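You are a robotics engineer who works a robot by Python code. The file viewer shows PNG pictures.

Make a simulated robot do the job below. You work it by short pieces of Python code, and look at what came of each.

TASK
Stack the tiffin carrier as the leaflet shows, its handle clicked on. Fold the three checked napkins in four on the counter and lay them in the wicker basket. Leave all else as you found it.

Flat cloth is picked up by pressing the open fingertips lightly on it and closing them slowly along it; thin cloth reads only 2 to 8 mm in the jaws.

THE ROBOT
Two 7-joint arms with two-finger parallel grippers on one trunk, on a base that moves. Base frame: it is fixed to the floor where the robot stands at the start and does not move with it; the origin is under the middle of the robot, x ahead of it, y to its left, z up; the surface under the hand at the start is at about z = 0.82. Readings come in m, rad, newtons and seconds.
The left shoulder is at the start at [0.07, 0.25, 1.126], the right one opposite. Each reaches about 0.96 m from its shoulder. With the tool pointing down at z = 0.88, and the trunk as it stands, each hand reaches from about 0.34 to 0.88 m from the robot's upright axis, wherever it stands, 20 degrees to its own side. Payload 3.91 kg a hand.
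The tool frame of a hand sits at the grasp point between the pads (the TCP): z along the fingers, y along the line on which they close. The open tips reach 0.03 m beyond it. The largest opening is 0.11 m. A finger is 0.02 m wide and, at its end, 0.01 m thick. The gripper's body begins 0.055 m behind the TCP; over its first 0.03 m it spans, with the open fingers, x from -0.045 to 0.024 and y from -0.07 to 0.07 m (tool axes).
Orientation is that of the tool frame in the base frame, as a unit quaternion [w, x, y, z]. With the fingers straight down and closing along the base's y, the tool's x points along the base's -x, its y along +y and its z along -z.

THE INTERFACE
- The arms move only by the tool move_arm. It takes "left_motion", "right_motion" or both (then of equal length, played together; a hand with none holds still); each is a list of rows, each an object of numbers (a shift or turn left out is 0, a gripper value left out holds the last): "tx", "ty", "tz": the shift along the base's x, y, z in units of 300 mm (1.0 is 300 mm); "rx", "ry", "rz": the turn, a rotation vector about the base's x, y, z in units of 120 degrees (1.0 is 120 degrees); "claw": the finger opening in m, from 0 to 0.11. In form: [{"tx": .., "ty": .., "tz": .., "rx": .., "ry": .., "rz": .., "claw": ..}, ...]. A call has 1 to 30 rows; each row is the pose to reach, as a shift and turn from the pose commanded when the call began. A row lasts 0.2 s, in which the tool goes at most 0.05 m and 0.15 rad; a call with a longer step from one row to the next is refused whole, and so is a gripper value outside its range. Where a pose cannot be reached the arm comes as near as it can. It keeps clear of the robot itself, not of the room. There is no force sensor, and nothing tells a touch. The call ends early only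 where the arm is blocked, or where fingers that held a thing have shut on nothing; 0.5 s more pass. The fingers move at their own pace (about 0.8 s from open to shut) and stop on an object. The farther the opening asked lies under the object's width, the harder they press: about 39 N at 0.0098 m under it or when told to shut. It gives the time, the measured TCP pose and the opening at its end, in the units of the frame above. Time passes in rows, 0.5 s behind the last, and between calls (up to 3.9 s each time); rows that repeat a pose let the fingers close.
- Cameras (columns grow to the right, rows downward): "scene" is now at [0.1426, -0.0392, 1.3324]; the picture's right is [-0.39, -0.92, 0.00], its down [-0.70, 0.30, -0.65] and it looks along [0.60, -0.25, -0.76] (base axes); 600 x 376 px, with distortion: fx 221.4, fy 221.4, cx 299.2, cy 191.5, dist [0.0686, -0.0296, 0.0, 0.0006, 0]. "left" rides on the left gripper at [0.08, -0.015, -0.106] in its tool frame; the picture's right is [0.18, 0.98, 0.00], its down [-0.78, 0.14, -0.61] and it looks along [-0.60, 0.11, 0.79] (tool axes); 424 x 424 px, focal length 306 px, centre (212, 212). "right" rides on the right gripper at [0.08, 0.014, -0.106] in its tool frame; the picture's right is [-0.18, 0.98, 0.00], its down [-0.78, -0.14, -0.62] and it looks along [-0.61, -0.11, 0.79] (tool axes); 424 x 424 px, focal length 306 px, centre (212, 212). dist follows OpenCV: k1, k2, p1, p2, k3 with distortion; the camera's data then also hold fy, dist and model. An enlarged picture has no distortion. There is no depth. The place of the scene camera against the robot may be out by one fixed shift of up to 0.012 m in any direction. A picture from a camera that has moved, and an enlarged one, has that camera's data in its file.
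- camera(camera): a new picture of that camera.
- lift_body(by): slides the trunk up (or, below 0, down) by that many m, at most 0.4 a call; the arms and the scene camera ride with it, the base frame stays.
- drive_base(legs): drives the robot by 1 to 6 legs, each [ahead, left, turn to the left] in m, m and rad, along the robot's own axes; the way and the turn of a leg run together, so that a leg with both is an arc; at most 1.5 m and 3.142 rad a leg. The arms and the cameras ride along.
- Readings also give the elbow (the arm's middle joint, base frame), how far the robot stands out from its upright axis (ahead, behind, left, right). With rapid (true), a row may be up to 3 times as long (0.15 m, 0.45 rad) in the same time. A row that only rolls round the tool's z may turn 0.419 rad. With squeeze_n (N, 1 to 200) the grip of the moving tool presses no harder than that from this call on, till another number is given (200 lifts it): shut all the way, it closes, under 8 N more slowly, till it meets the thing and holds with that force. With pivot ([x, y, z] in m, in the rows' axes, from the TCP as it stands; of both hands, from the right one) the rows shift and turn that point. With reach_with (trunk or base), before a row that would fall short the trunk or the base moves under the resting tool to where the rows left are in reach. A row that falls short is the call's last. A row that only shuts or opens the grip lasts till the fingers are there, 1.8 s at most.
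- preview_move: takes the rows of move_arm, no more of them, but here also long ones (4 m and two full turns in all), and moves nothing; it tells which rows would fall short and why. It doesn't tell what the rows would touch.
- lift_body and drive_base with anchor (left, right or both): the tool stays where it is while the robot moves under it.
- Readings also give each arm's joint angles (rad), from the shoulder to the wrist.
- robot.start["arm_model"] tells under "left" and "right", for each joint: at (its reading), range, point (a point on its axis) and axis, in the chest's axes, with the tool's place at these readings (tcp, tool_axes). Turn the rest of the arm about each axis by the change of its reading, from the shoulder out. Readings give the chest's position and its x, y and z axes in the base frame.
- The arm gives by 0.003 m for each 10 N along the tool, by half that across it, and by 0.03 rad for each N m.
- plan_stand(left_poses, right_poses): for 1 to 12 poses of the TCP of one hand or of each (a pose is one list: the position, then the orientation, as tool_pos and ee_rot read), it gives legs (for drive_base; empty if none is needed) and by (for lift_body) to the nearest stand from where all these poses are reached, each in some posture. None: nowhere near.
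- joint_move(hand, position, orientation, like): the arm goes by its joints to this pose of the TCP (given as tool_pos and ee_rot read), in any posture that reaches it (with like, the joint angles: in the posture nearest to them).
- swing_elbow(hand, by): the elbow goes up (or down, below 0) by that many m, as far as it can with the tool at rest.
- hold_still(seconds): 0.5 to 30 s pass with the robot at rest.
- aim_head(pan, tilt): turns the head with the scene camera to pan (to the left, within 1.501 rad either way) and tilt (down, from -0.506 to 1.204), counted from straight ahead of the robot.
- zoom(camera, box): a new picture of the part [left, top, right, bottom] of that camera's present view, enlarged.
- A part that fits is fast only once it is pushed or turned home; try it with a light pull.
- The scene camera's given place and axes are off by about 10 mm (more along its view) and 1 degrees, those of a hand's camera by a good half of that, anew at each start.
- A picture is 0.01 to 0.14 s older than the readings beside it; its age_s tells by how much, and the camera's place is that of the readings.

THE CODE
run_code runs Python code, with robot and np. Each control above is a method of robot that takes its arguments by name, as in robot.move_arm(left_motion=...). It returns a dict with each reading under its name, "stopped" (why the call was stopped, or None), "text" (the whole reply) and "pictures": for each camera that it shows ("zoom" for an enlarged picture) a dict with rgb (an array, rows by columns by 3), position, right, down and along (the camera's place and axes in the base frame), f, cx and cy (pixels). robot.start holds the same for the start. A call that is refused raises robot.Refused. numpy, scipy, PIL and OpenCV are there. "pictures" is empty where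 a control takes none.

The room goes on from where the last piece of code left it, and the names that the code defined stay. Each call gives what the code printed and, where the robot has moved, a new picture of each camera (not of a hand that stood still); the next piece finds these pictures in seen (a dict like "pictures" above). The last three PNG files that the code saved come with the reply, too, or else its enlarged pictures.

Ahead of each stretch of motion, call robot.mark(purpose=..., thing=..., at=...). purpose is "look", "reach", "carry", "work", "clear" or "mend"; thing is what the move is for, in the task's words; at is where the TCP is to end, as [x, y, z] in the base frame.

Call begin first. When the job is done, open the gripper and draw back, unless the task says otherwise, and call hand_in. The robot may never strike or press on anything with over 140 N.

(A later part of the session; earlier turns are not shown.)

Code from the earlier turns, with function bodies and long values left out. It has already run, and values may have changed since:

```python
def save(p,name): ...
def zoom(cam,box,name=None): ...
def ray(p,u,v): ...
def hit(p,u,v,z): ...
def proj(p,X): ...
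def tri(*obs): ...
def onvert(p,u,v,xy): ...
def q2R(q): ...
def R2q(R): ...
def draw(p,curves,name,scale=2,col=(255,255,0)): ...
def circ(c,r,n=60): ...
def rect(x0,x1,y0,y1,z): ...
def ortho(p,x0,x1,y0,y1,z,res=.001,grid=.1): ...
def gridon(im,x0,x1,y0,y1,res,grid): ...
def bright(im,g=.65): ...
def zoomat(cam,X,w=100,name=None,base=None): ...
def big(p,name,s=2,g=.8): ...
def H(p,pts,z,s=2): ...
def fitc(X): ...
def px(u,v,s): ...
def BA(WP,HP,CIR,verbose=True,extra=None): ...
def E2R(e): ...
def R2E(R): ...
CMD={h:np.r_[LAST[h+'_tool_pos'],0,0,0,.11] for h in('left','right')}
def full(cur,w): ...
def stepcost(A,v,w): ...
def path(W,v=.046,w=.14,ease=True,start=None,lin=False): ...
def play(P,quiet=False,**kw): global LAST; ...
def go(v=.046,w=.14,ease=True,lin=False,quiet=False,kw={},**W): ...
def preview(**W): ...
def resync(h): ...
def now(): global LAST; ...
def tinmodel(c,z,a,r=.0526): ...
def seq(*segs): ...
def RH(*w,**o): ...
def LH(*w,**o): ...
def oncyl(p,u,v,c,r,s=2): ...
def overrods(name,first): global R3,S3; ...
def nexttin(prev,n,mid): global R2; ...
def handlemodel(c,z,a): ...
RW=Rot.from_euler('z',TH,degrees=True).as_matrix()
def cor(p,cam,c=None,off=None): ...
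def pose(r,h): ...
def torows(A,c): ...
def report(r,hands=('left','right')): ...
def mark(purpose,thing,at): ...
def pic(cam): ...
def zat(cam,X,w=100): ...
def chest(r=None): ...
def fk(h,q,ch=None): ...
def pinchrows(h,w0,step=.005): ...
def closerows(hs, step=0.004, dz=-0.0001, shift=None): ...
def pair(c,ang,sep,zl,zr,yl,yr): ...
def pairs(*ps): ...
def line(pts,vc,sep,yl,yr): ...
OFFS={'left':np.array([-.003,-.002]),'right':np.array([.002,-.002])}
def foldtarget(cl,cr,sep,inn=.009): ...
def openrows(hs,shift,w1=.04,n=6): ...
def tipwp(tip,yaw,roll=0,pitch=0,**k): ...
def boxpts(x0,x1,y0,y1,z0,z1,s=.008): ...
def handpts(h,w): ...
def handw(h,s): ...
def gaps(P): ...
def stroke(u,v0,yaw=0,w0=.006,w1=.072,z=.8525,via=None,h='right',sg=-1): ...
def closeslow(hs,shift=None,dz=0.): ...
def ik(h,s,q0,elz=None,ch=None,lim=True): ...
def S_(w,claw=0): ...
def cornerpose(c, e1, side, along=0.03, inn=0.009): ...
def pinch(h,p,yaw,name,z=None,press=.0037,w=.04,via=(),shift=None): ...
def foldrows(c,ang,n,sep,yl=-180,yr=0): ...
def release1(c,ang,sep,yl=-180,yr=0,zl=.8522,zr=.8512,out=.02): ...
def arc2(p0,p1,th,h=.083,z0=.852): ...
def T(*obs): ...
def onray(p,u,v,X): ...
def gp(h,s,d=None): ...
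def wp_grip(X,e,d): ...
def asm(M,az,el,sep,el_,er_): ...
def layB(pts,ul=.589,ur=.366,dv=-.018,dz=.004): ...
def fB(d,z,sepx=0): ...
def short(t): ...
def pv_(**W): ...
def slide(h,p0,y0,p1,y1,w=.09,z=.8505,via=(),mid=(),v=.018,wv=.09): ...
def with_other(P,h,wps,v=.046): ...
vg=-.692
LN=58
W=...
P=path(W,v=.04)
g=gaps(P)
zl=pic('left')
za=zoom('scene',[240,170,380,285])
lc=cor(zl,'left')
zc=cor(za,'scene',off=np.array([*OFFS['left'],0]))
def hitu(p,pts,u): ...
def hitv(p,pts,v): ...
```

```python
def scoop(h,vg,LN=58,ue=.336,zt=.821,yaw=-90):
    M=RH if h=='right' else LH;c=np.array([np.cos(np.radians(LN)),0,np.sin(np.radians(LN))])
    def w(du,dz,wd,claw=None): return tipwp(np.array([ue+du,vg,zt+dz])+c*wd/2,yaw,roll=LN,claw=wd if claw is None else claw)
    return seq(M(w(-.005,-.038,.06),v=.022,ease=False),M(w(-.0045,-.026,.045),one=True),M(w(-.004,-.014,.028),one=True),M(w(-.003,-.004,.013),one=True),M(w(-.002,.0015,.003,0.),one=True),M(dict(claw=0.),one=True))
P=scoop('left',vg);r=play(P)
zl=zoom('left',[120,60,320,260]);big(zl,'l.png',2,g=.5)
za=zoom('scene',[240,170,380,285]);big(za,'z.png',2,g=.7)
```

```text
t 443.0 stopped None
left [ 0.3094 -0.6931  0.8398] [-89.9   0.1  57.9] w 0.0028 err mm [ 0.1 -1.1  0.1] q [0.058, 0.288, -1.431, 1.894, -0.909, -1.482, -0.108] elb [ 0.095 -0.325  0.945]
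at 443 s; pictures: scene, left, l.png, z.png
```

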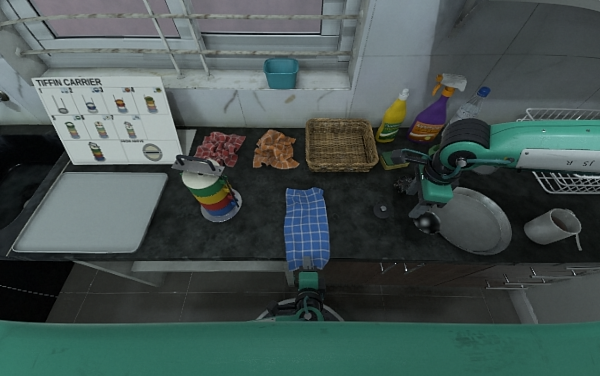

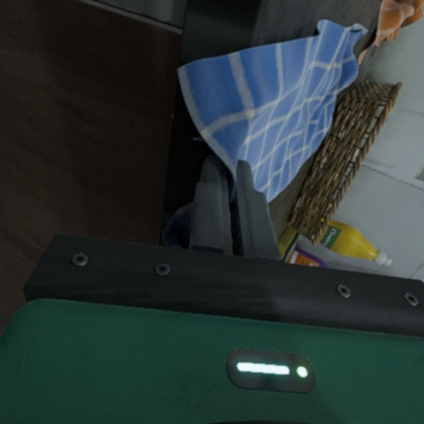

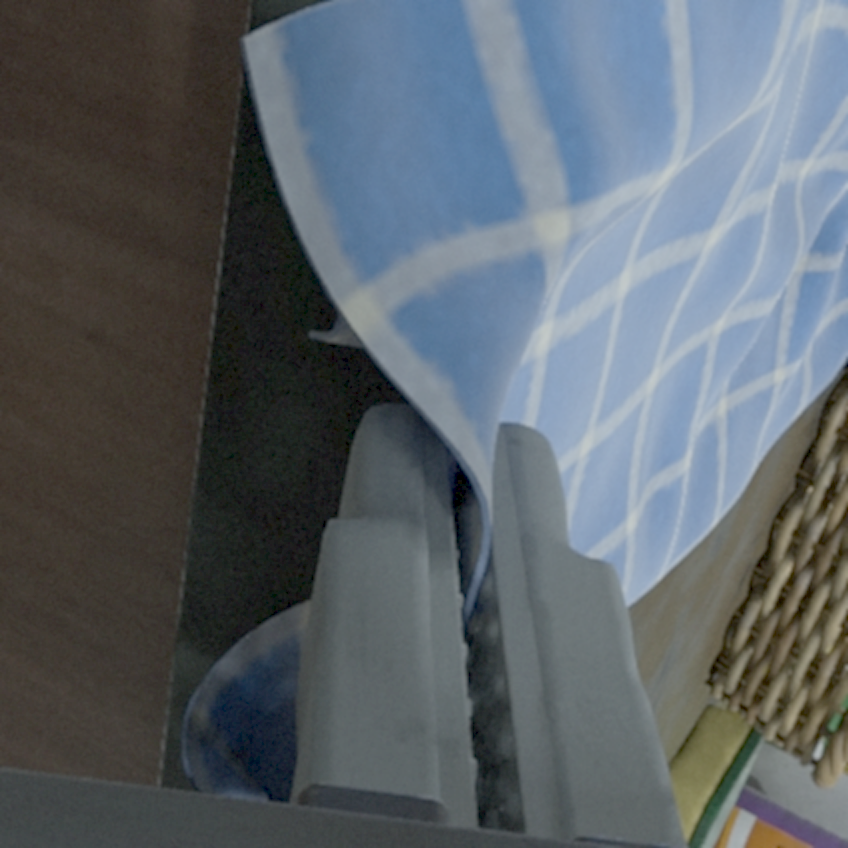

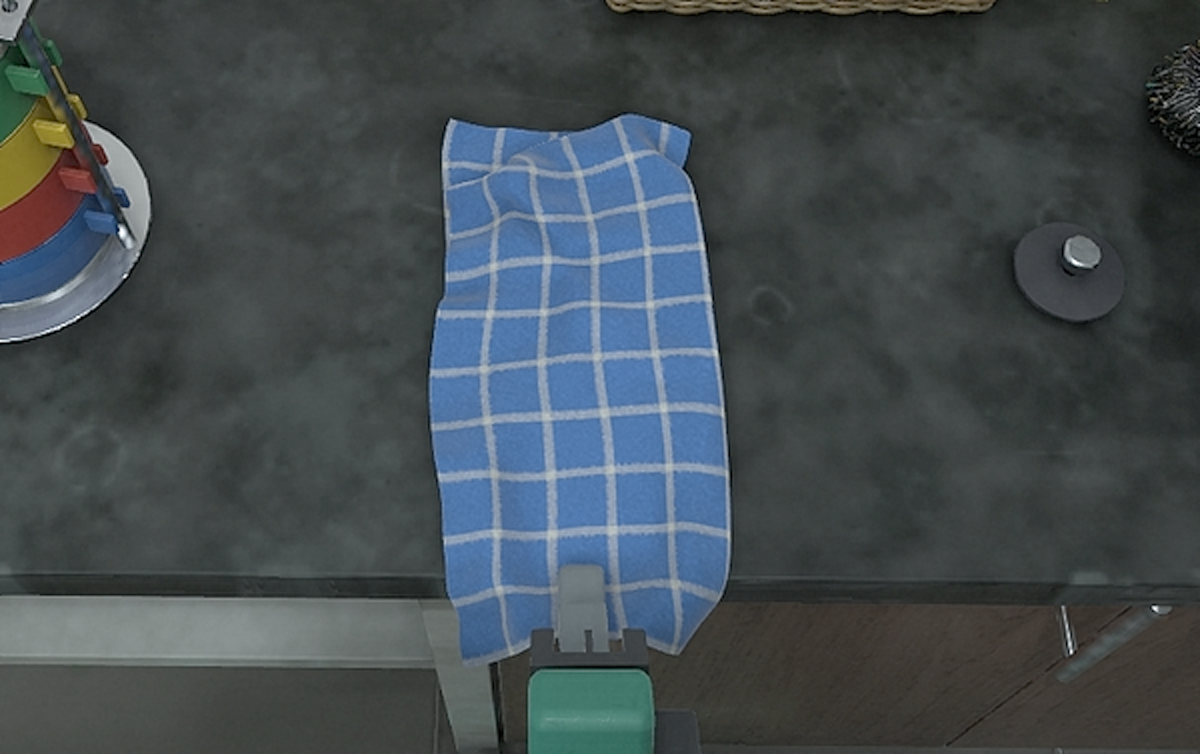

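```python
vg=-.693
W=dict(left=[tipwp([.342,vg,.855],-90,roll=48),tipwp([.375,vg,.895],-90,roll=28),tipwp([.44,vg,.918],-90,roll=3)])
print(pv_(left=W['left']+[tipwp([.50,vg,.895],-90,roll=-15),tipwp([.545,vg,.83],-90,roll=-28)]))
P=path(W,v=.022,w=.1);g=gaps(P);assert min(g)>.025
mark('work','blue napkin',tipwp([.545,vg,.83],-90,roll=-25)['p']);r=play(P)
zl=pic('left');big(zl,'l.png',2,g=.5)
za=zoom('scene',[240,160,380,275]);big(za,'z.png',2,g=.7)
```

```text
OK
gap hands 0.114 (row 11/12), to carrier 0.137
t 445.9 stopped None
left [ 0.439  -0.694   0.9487] [-90.    0.1   2.7] w 0.0025 err mm [ 0.6 -1.   0.7] q [0.511, 0.117, -0.965, 1.876, 0.49, -2.012, -0.454] elb [ 0.275 -0.389  0.991]
at 446 s; pictures: scene, left, l.png, z.png
```

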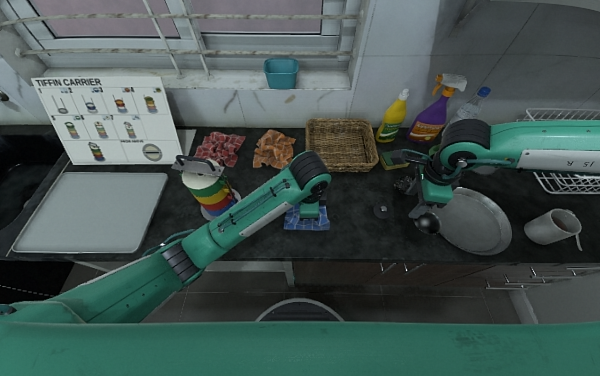

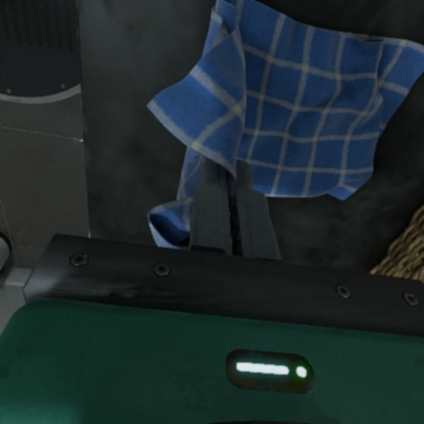

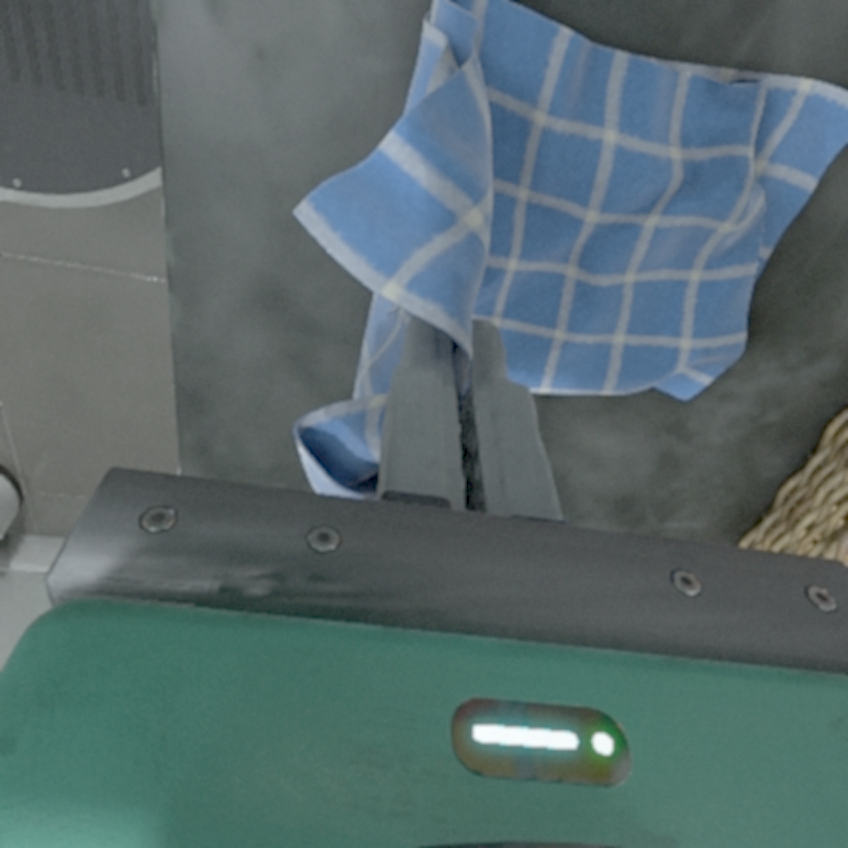

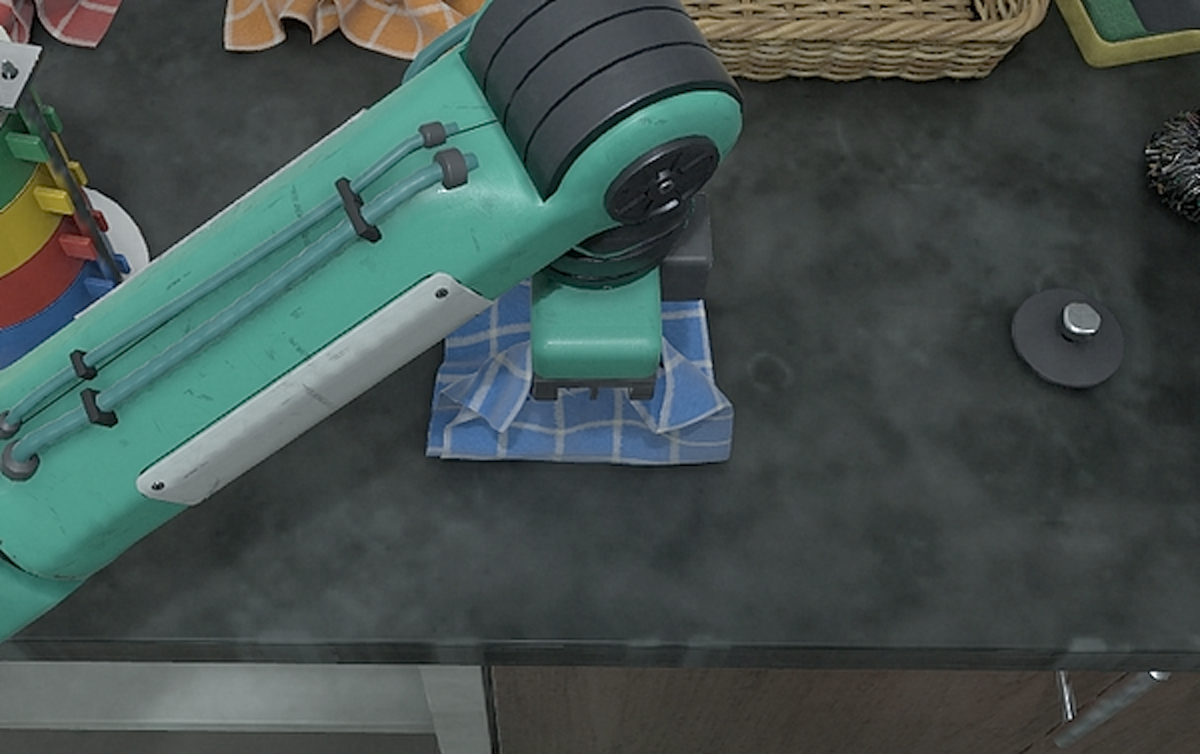

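```python
r=robot.swing_elbow(hand='left',by=.25);report(r,('left',))
assert (RW.T@r['left_elbow'])[2]>1.2
W=dict(left=[tipwp([.495,vg,.895],-90,roll=-16),tipwp([.53,vg,.862],-90,roll=-30),tipwp([.541,vg,.842],-90,roll=-36)])
t=pv_(**W);print(t);assert t=='OK'
P=path(W,v=.02,w=.1);g=gaps(P);assert min(g)>.025
r=play(P)
zl=pic('left');big(zl,'l.png',2,g=.5)
za=zoom('scene',[240,160,380,275]);big(za,'z.png',2,g=.7)
```

```text
t 448.1 stopped None
left [ 0.4392 -0.6938  0.9485] [-89.9   0.3   2.7] w 0.0025 err mm [ 0.8 -0.8  0.5] q [1.339, 0.257, -1.85, 1.878, 1.194, -1.337, 0.134] elb [ 0.451 -0.336  1.236]
OK
gap hands 0.114 (row 0/9), to carrier 0.120
t 451.1 stopped None
left [ 0.5585 -0.6939  0.8669] [-90.2   0.2 -36.2] w 0.0025 err mm [-0.2 -0.9  0.6] q [1.145, -0.007, -1.702, 0.801, 1.803, -1.621, -0.775] elb [ 0.433 -0.442  1.165]
at 451 s; pictures: scene, left, l.png, z.png
```

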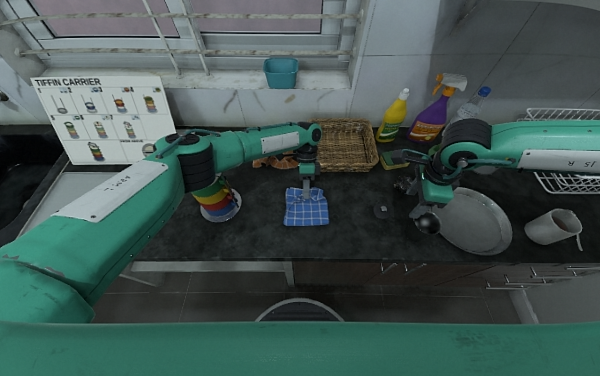

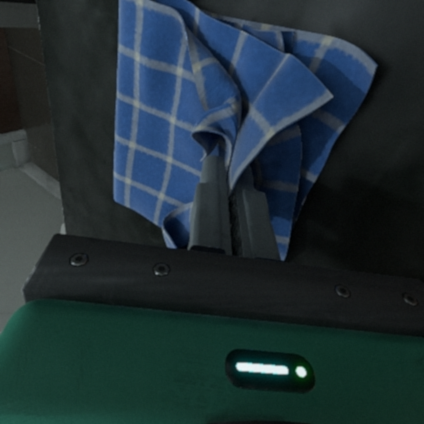

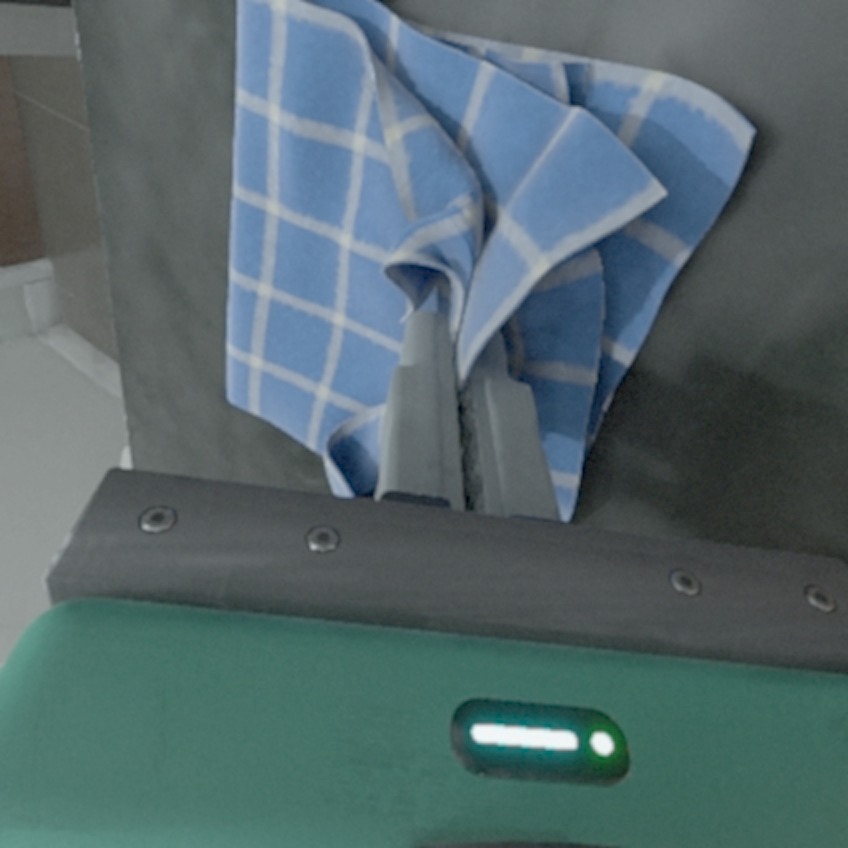

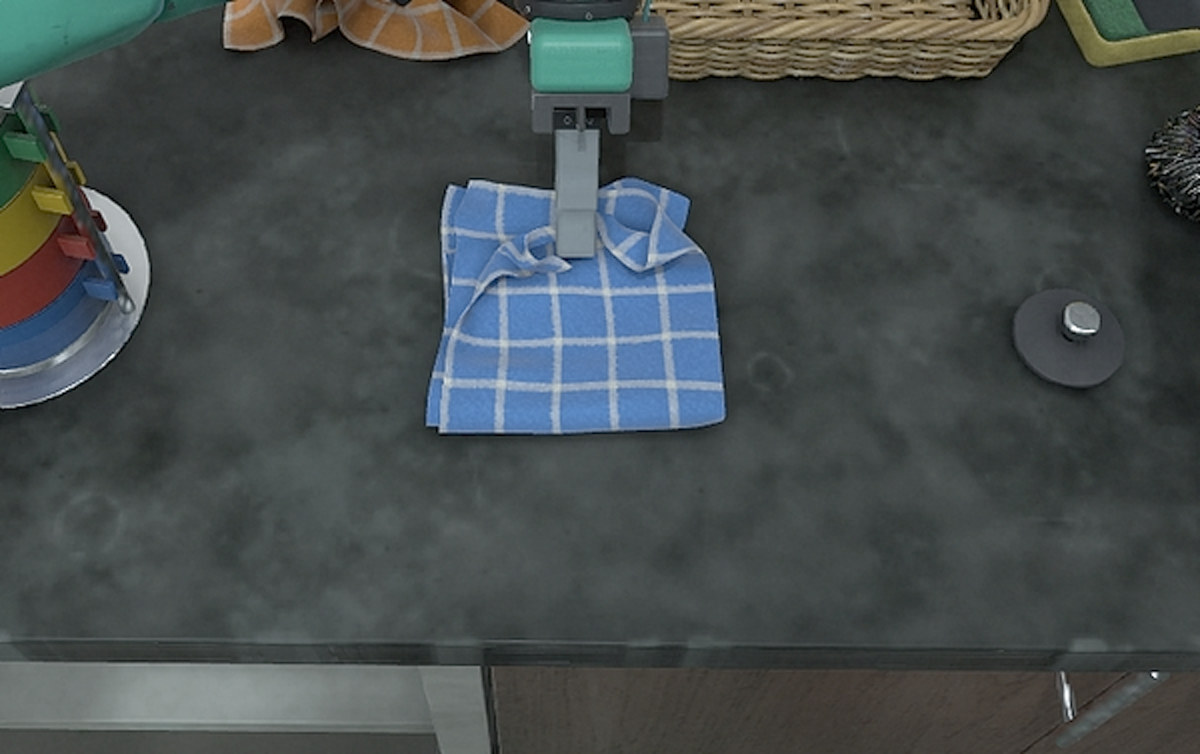

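```python
LN=-42
P=seq(LH(tipwp([.546,vg,.836],-90,roll=LN),v=.01,w=.06,ease=False),LH(tipwp([.548,vg,.8385],-90,roll=LN,claw=.013),one=True),LH(dict(d=[.003,0,0]),one=True),LH(dict(d=[.05,0,0]),v=.012,ease=False))
print(pv_(left=[tipwp([.546,vg,.836],-90,roll=LN),tipwp([.60,vg,.8385],-90,roll=LN)]))
A=np.vstack([handw('left',s) for s in P['left']]);print('lowest',A[:,2].min(),'lowest over basket',A[A[:,0]>.655][:,2].min())
```

```text
left hand would fall short: row 1 (row 1: the arm is stretched; short by 0.025 m and 0.035 rad; the last pose is in reach with the trunk moved by -0.1
lowest 0.8274593449950789 lowest over basket 0.8588429513586116
at 451 s; pictures: scene
```

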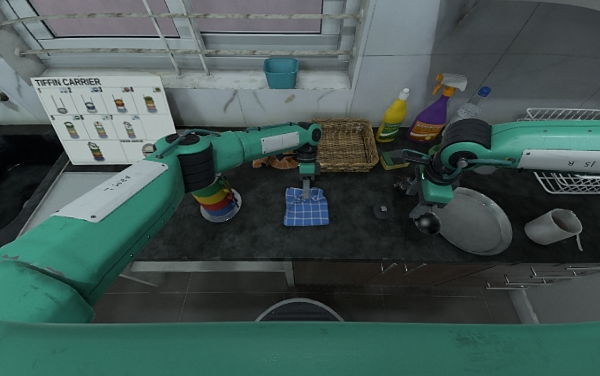

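```python
P=seq(LH(tipwp([.545,vg,.838],-90,roll=-36),one=True),LH(tipwp([.548,vg,.840],-90,roll=-35,claw=.02),one=True),LH(tipwp([.551,vg,.839],-90,roll=-32,claw=.02),one=True),
      LH(tipwp([.575,vg,.835],-90,roll=-18),tipwp([.60,vg,.833],-90,roll=-5),v=.012,w=.08,ease=False),LH(dict(d=[0,0,.06],roll=0),v=.03))
A=np.vstack([handw('left',s) for s in P['left']]);print('lowest',A[:,2].min(),'lowest over basket',A[A[:,0]>.655][:,2].min())
t=pv_(left=[tipwp([.551,vg,.839],-90,roll=-32),tipwp([.575,vg,.835],-90,roll=-18),tipwp([.60,vg,.833],-90,roll=-5)]);print(t)
assert t=='OK' and A[A[:,0]>.655][:,2].min()>.895
r=play(P)
zl=pic('left');big(zl,'l.png',2,g=.5)
za=zoom('scene',[265,165,345,240]);big(za,'z.png',2,g=.7)
```

```text
lowest 0.828278686478362 lowest over basket 0.8813990171471158
OK
Traceback (most recent call last):
  File "code174", line 5, in <module>
    assert t=='OK' and A[A[:,0]>.655][:,2].min()>.895
           ^^^^^^^^^^^^^^^^^^^^^^^^^^^^^^^^^^^^^^^^^^
AssertionError
at 451 s; pictures: scene
```

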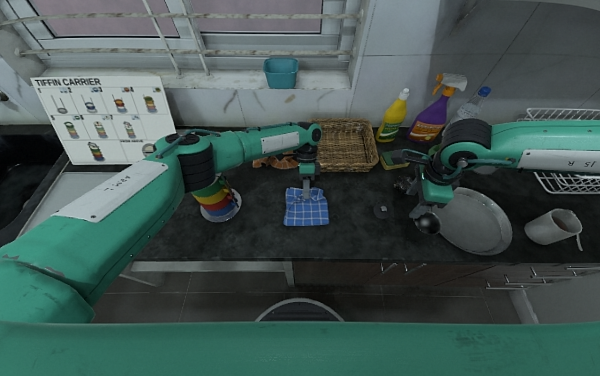

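```python
P=seq(LH(tipwp([.543,vg,.840],-90,roll=-33,claw=.02),one=True),LH(tipwp([.546,vg,.839],-90,roll=-28,claw=.02),one=True),
      LH(tipwp([.558,vg,.836],-90,roll=-16),tipwp([.577,vg,.834],-90,roll=-6),tipwp([.602,vg,.833],-90,roll=0),v=.012,w=.08,ease=False),LH(dict(d=[0,0,.06],roll=0),v=.03))
A=np.vstack([handw('left',s) for s in P['left']]);print('lowest',A[:,2].min(),'lowest over basket',A[A[:,0]>.655][:,2].min())
assert A[A[:,0]>.655][:,2].min()>.895
r=play(P)
zl=pic('left');big(zl,'l.png',2,g=.5)
za=zoom('scene',[265,165,345,240]);big(za,'z.png',2,g=.7)
```

```text
lowest 0.8291072192996994 lowest over basket 0.8954799029348739
t 454.1 stopped None
left [ 0.6019 -0.6931  0.9233] [-90.    0.2  -0.3] w 0.0196 err mm [-0.1 -0.1  0.3] q [1.339, 0.168, -1.812, 1.325, 1.407, -1.25, -0.363] elb [ 0.456 -0.372  1.236]
at 454 s; pictures: scene, left, l.png, z.png
```

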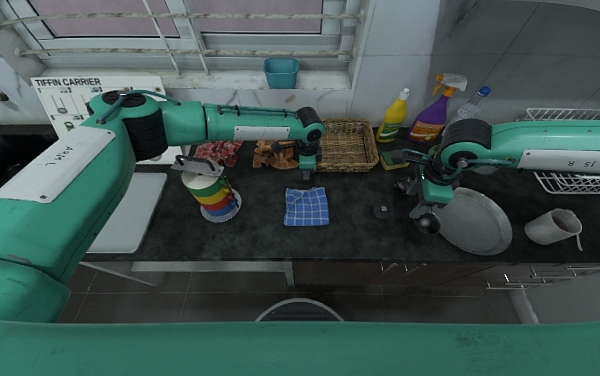

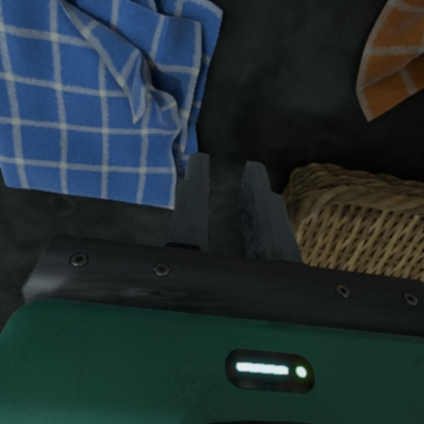

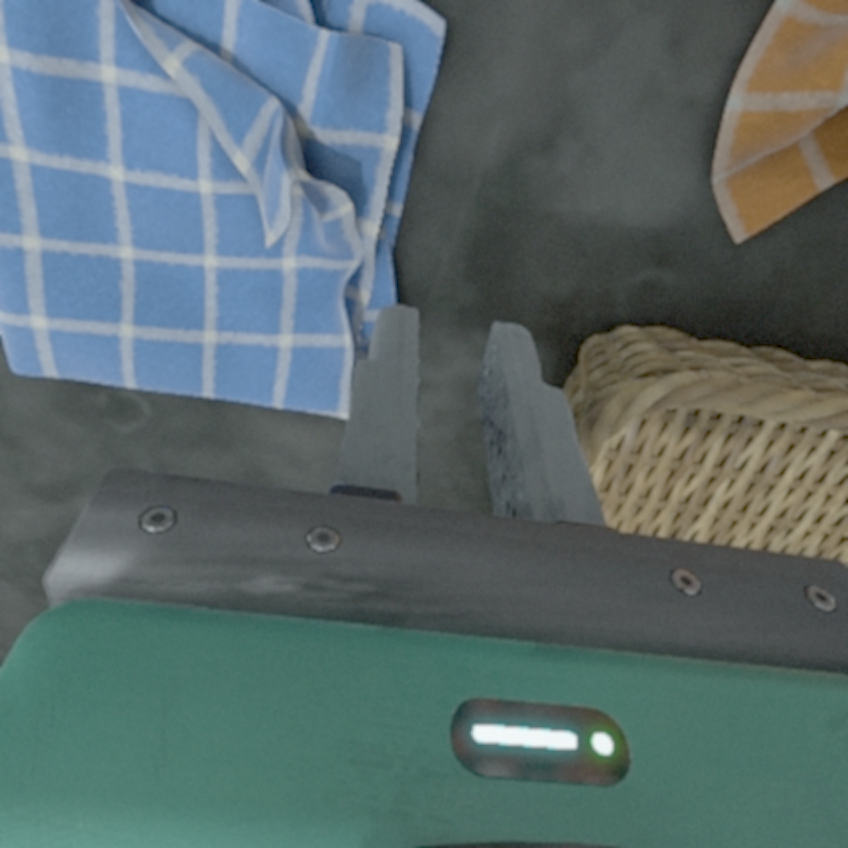

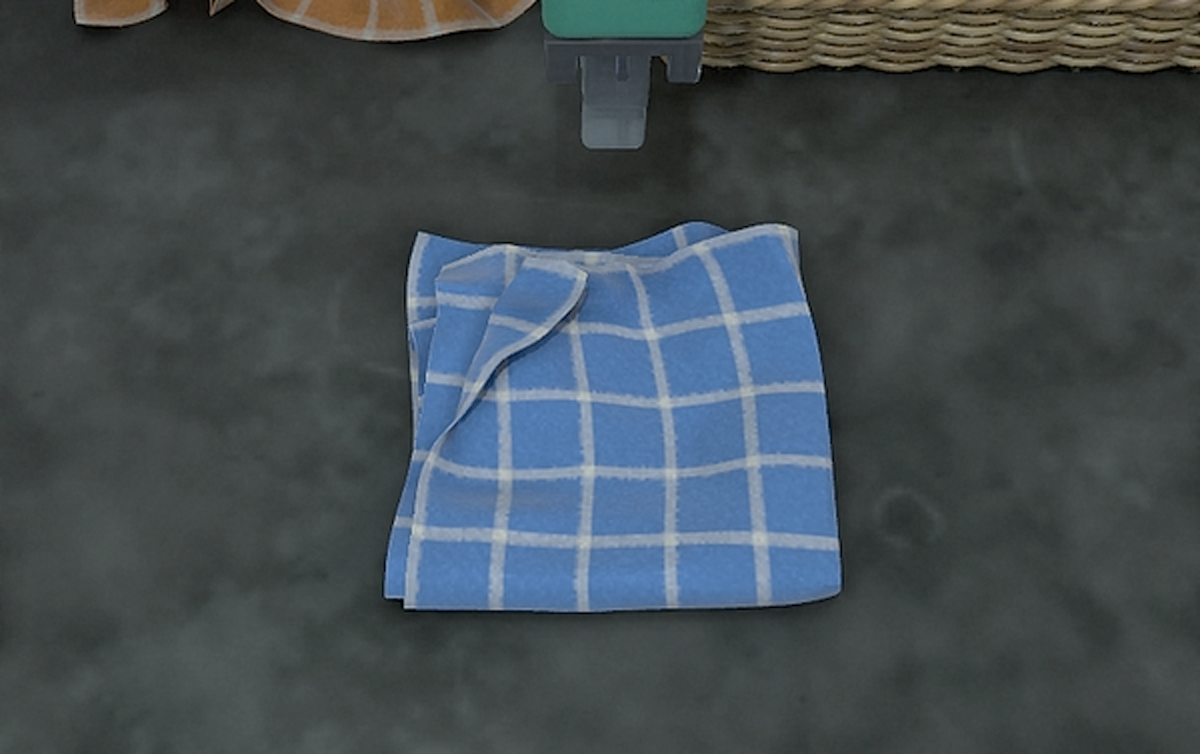

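```python
lc=cor(zl,'left');zc=cor(za,'scene',off=np.array([*OFFS['left'],0]))
print('tip',T((lc,267,245),(zc,587,272)),'surf',T((lc,210,263),(zc,667,400)),T((lc,205,185),(zc,585,393)),'L3 corner',T((lc,400,43),(zc,440,268)),'L1',T((lc,445,18),(zc,419,232)))
print(H(zc,[(430,455),(520,262),(385,598),(842,595),(797,230)],.828).round(3))
def pinsweep(h,pin,yaw,sg,w0,w1,zpin,dz0=.003,dz1=.0025,n=9,via=()):
    # pin: xy of the pinning pad; the other finger sweeps along sg*e, dz above it
    M=RH if h=='right' else LH;e=sg*np.array([-np.sin(np.radians(yaw)),np.cos(np.radians(yaw)),0])
    def w(wd,dz,up=0):
        ro=np.degrees(np.arcsin(dz/(wd+.01)));return tipwp(np.array([*pin,zpin+dz/2+up])+e*wd/2,yaw,roll=sg*ro,claw=wd)
    ws=np.linspace(w0,w1,n+1);ds=np.linspace(dz0,dz1,n+1)
    return seq(M(*via,w(w0,dz0,.016),v=.03,ease=False),M(w(w0,dz0),v=.008,ease=False),*[M(w(a,b),one=True) for a,b in zip(ws[1:],ds[1:])],M(dict(d=[0,0,.04],roll=0),v=.022))
```

```text
tip (array([ 0.5475, -0.6851,  0.8681]), array([0.0006, 0.0006])) surf (array([ 0.5198, -0.7133,  0.8274]), array([0.0005, 0.0005])) (array([ 0.5203, -0.6843,  0.8317]), array([0.0008, 0.0008])) L3 corner (array([ 0.5766, -0.6331,  0.8247]), array([0.0002, 0.0002])) L1 (array([ 0.5884, -0.6247,  0.8303]), array([0.0004, 0.0004]))
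[[ 0.499 -0.631  0.828]
 [ 0.577 -0.662  0.828]
 [ 0.446 -0.618  0.828]
 [ 0.446 -0.77   0.828]
 [ 0.59  -0.763  0.828]]
at 454 s; pictures: none, as the robot has not moved
```

```python
P=pinsweep('left',[.536,-.724],-23,1,.016,.104,.8228,n=10,via=[dict(p=[.56,-.725,.925],yaw=-45,claw=.016)])
g=gaps(P);assert min(g)>.025
mark('work','blue napkin',[.556,-.676,.854]);r=play(P)
zl=pic('left');big(zl,'l.png',2,g=.5)
za=zoom('scene',[265,165,345,240]);big(za,'z.png',2,g=.7)
```

```text
gap hands 0.088 (row 8/25), to carrier 0.136
t 459.5 stopped None
left [ 0.5556 -0.6777  0.8948] [-23.    0.4   0.1] w 0.1036 err mm [-0.5 -0.9  0.8] q [1.269, 0.236, -1.806, 1.47, 1.295, -1.25, 0.909] elb [ 0.445 -0.345  1.21 ]
at 460 s; pictures: scene, left, l.png, z.png
```

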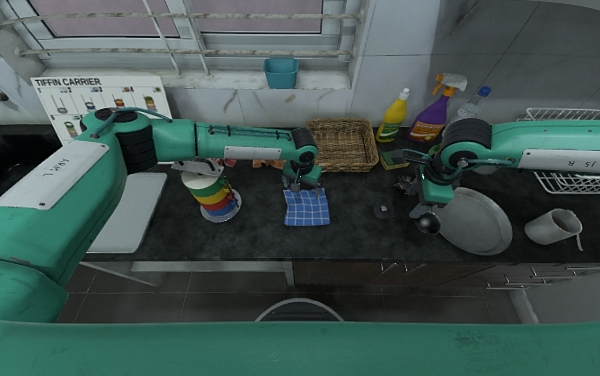

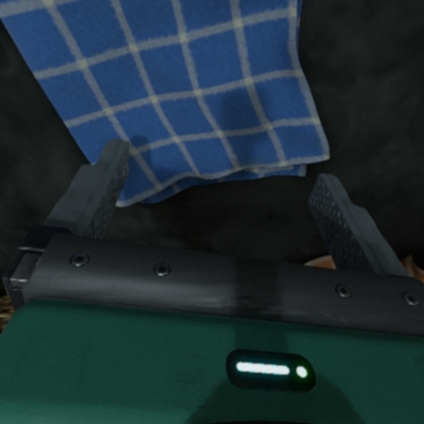

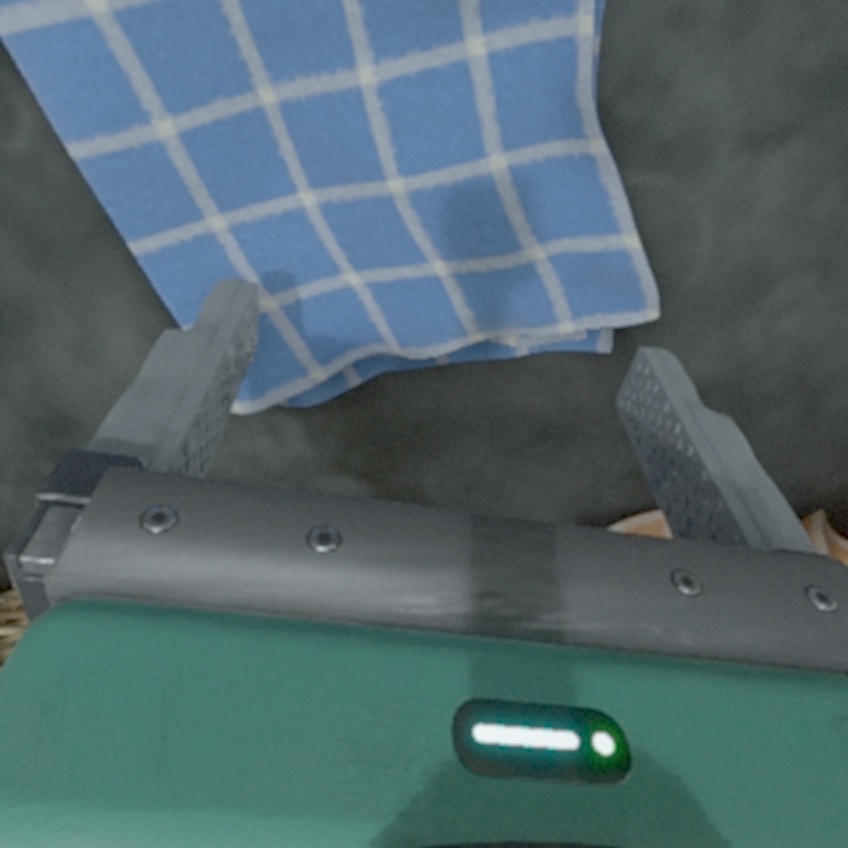

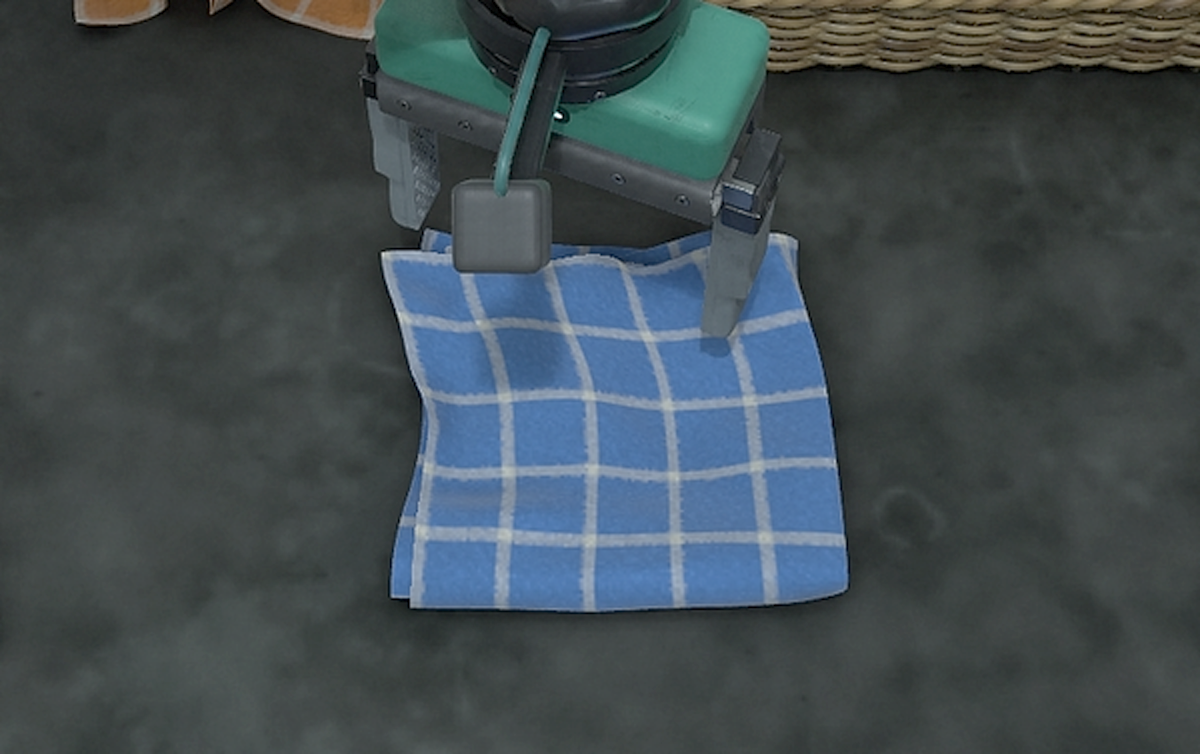

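```python
zc=cor(za,'scene',off=np.array([*OFFS['left'],0]));Q=H(zc,[(411,606),(848,590),(797,235),(382,252),(830,420)],.827);print(Q.round(3))
e=Q[2]-Q[1];da=np.degrees(np.arctan2(e[1],e[0]));print(da)
vf=(Q[1,1]+Q[2,1]+2*Q[4,1])/4;pc=np.array([(Q[1,0]+Q[2,0])/2,vf+.086]);print(pc)
P=slide('left',pc,-23,[.308+.086,-.628],-23-90-da,w=.062,z=.8515,v=.02,wv=.13)
g=gaps(P);assert min(g)>.025
mark('work','blue napkin',[.394,-.628,.852]);r=play(P)
zl=pic('left');big(zl,'l.png',2,g=.5)
```

```text
[[ 0.443 -0.626  0.827]
 [ 0.448 -0.772  0.827]
 [ 0.588 -0.764  0.827]
 [ 0.582 -0.612  0.827]
 [ 0.512 -0.77   0.827]]
3.422621103728271
[ 0.5182 -0.683 ]
gap hands 0.139 (row 1/20), to carrier 0.087
t 464.3 stopped None
left [ 0.3942 -0.6281  0.8822] [-116.4    0.1   -0.2] w 0.0622 err mm [ 0.2 -0.1  0.7] q [1.398, 0.318, -2.143, 1.965, 1.134, -1.082, -0.229] elb [ 0.448 -0.31   1.256]
at 464 s; pictures: scene, left, l.png
```

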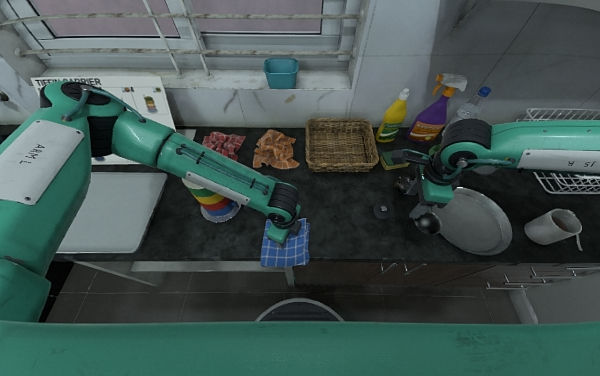

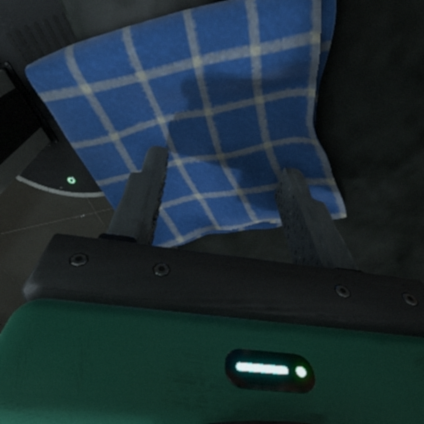

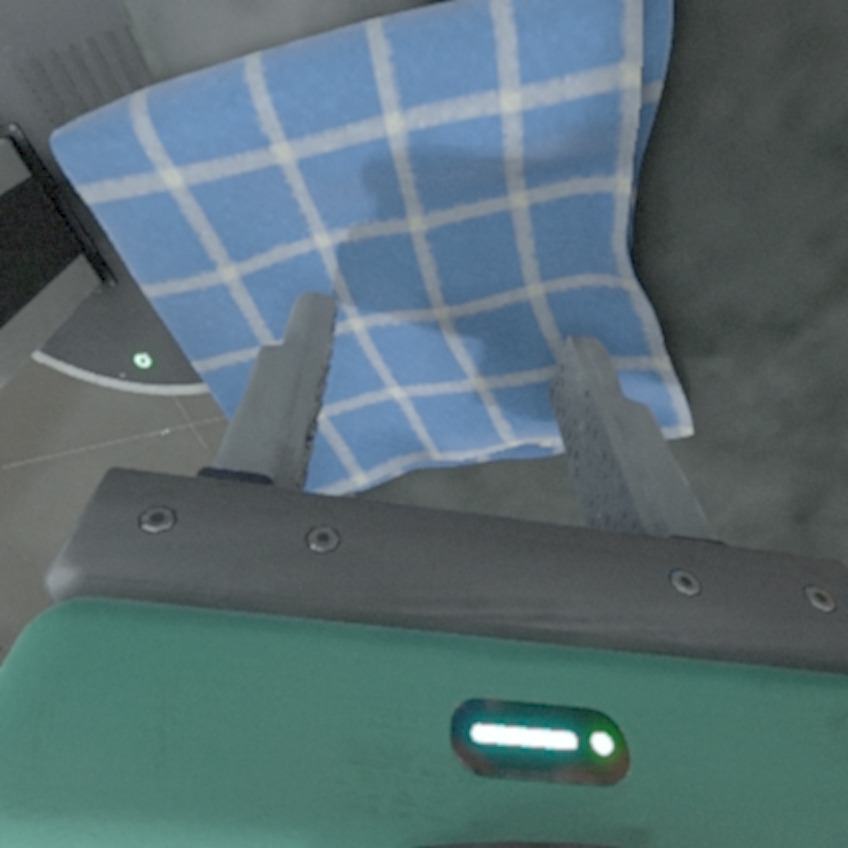

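```python
vg=-.628;LN=55
WL=[dict(p=[.46,-.63,.98],yaw=-85),dict(p=[.60,-.58,1.02],yaw=-30),dict(p=[.67,-.54,1.02],yaw=0,claw=.04)]
WR=[dict(p=[.38,-.88,1.0],yaw=-92,roll=10),tipwp([.33,-.74,.91],-90,roll=32),tipwp([.29,vg-.01,.845],-90,roll=50,claw=.06),tipwp([.286,vg,.815],-90,roll=LN,claw=.06)]
P=with_other(path(dict(right=WR),v=.036,w=.1),'left',WL);g=gaps(P)
t=pv_(left=WL+[{}],right=WR);print(t);assert t=='OK' and min(g)>.025
mark('reach','blue napkin',tipwp([.336,vg,.82],-90,roll=LN)['p']);r=play(P)
zr=pic('right');big(zr,'r.png',2,g=.55)
za=zoom('scene',[240,200,340,285]);big(za,'z.png',2,g=.7)
```

```text
gap hands 0.074 (row 4/16), to carrier 0.080
OK
t 468.7 stopped None
right [ 0.2609 -0.6286  0.8322] [-90.1  -0.2  54.7] w 0.0599 err mm [-0.5 -0.6 -0. ] q [1.0, -0.276, -2.536, 1.878, -2.862, 1.99, 1.072] elb [ 0.384 -0.8    1.113]
left [ 0.6699 -0.5411  1.0203] [-0.2  0.4 -0.3] w 0.0403 err mm [-0.1 -1.1  0.3] q [1.529, 0.442, -1.824, 1.379, 1.592, -1.297, 0.932] elb [ 0.439 -0.266  1.312]
at 469 s; pictures: scene, right, left, r.png, z.png
```

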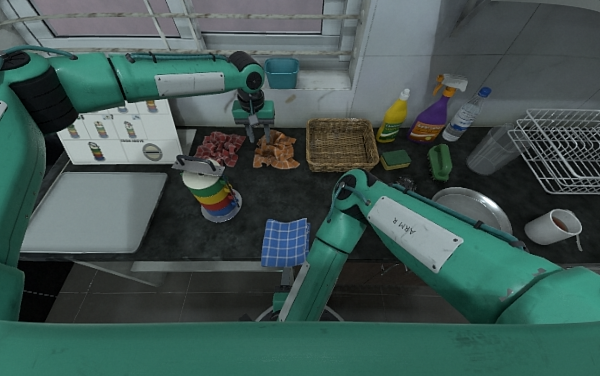

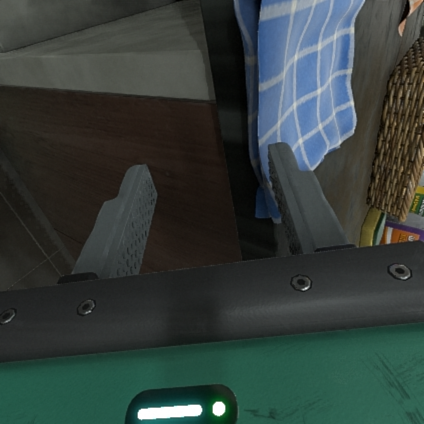

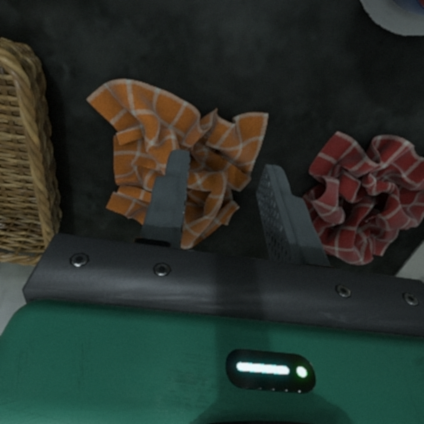

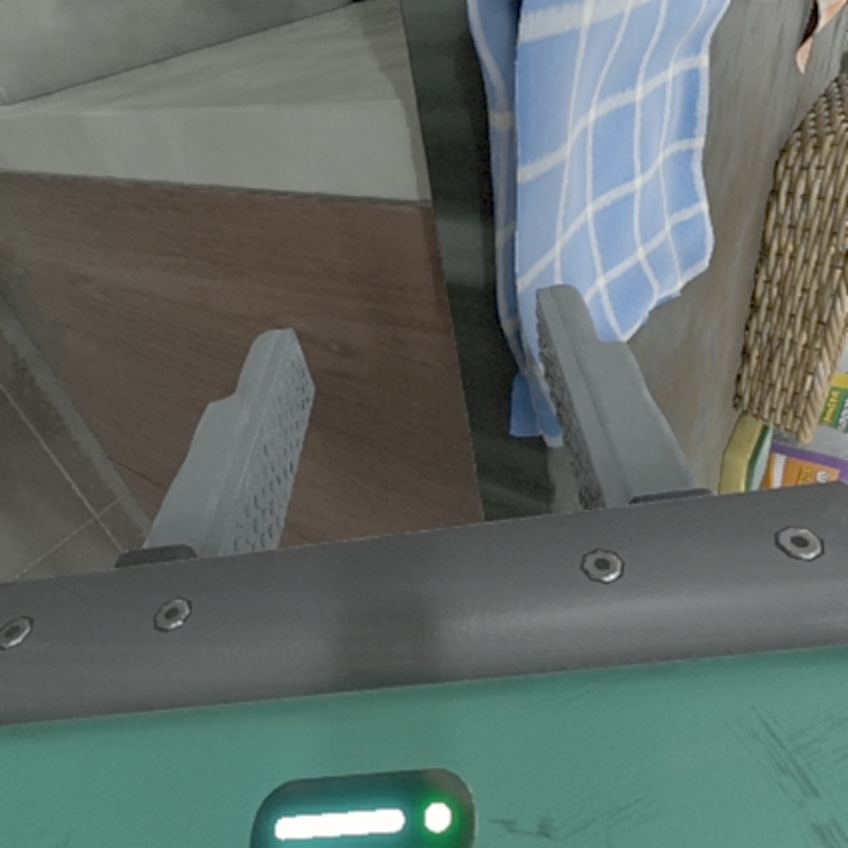

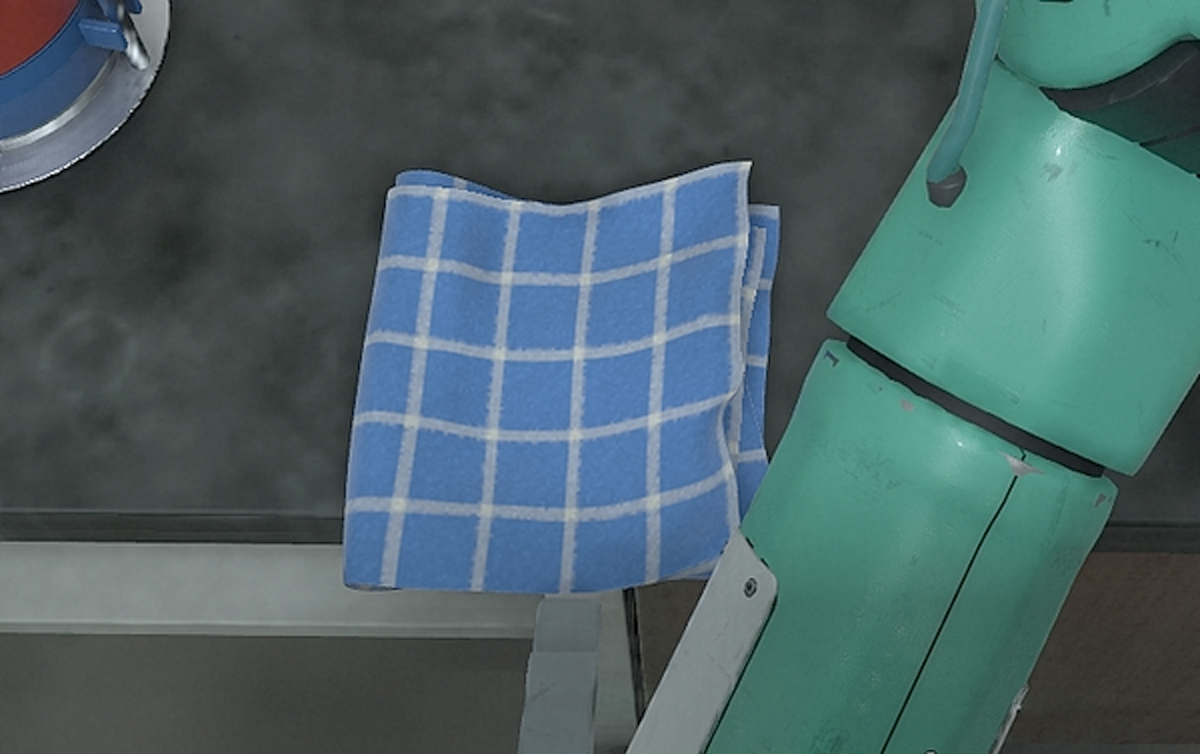

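```python
rc=cor(zr,'right');zc=cor(za,'scene',off=np.array([*OFFS['right'],0]))
print(rc['position'],H(zc,[(200,514),(1150,524)],.82).round(4))
print(hitu(rc,[(552,480),(402,0),(484,520)],.34).round(4))
print(T((rc,520,178),(zc,567,590)),T((rc,520,40),(zc,478,590)),T((rc,519,285),(zc,652,580)))
print(hitv(rc,[(498,120),(502,237)],-.625).round(4),hitv(rc,[(502,237)],-.655).round(4))
P=scoop('right',vg,LN=LN,ue=.339,zt=.8205)
r=robot.preview_move(right_motion=torows(P['right'],CMD['right']));print(r['text'][:300])
```

```text
[ 0.1832 -0.5486  0.9049] [[ 0.3437 -0.5001  0.82  ]
 [ 0.3395 -0.8306  0.82  ]]
[[ 0.34   -0.7228  0.8199]
 [ 0.34   -0.5597  0.7848]
 [ 0.34   -0.7642  0.783 ]]
(array([ 0.3245, -0.6152,  0.8191]), array([0.0149, 0.0149])) (array([ 0.3204, -0.584 ,  0.8255]), array([0.0153, 0.0153])) (array([ 0.3301, -0.6475,  0.8125]), array([0.0125, 0.0125]))
[[ 0.4734 -0.625   0.7305]
 [ 0.3436 -0.625   0.806 ]] [[ 0.4065 -0.655   0.7672]]
every row is in reach
at 469 s; pictures: scene
```

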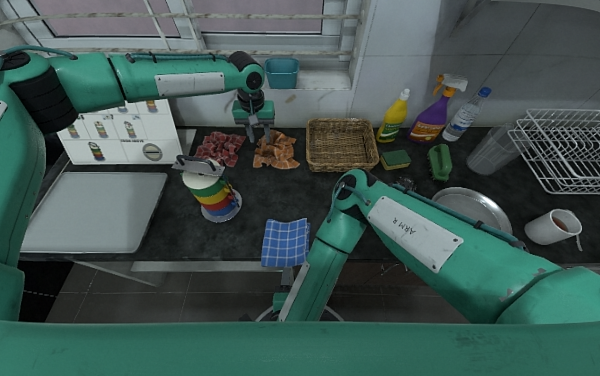

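```python
vg=-.624
P=scoop('right',vg,LN=LN,ue=.339,zt=.8205);r=play(P)
zr=zoom('right',[120,40,340,260]);big(zr,'r.png',2,g=.55)
za=zoom('scene',[240,200,340,285]);big(za,'z.png',2,g=.7)
```

```text
t 470.7 stopped None
right [ 0.3139 -0.6246  0.8428] [-89.9  -0.5  55.4] w 0.0028 err mm [ 0.6 -0.6  2.4] q [1.103, -0.241, -2.496, 1.873, -2.85, 1.899, 1.028] elb [ 0.409 -0.812  1.145]
at 471 s; pictures: scene, right, r.png, z.png
```

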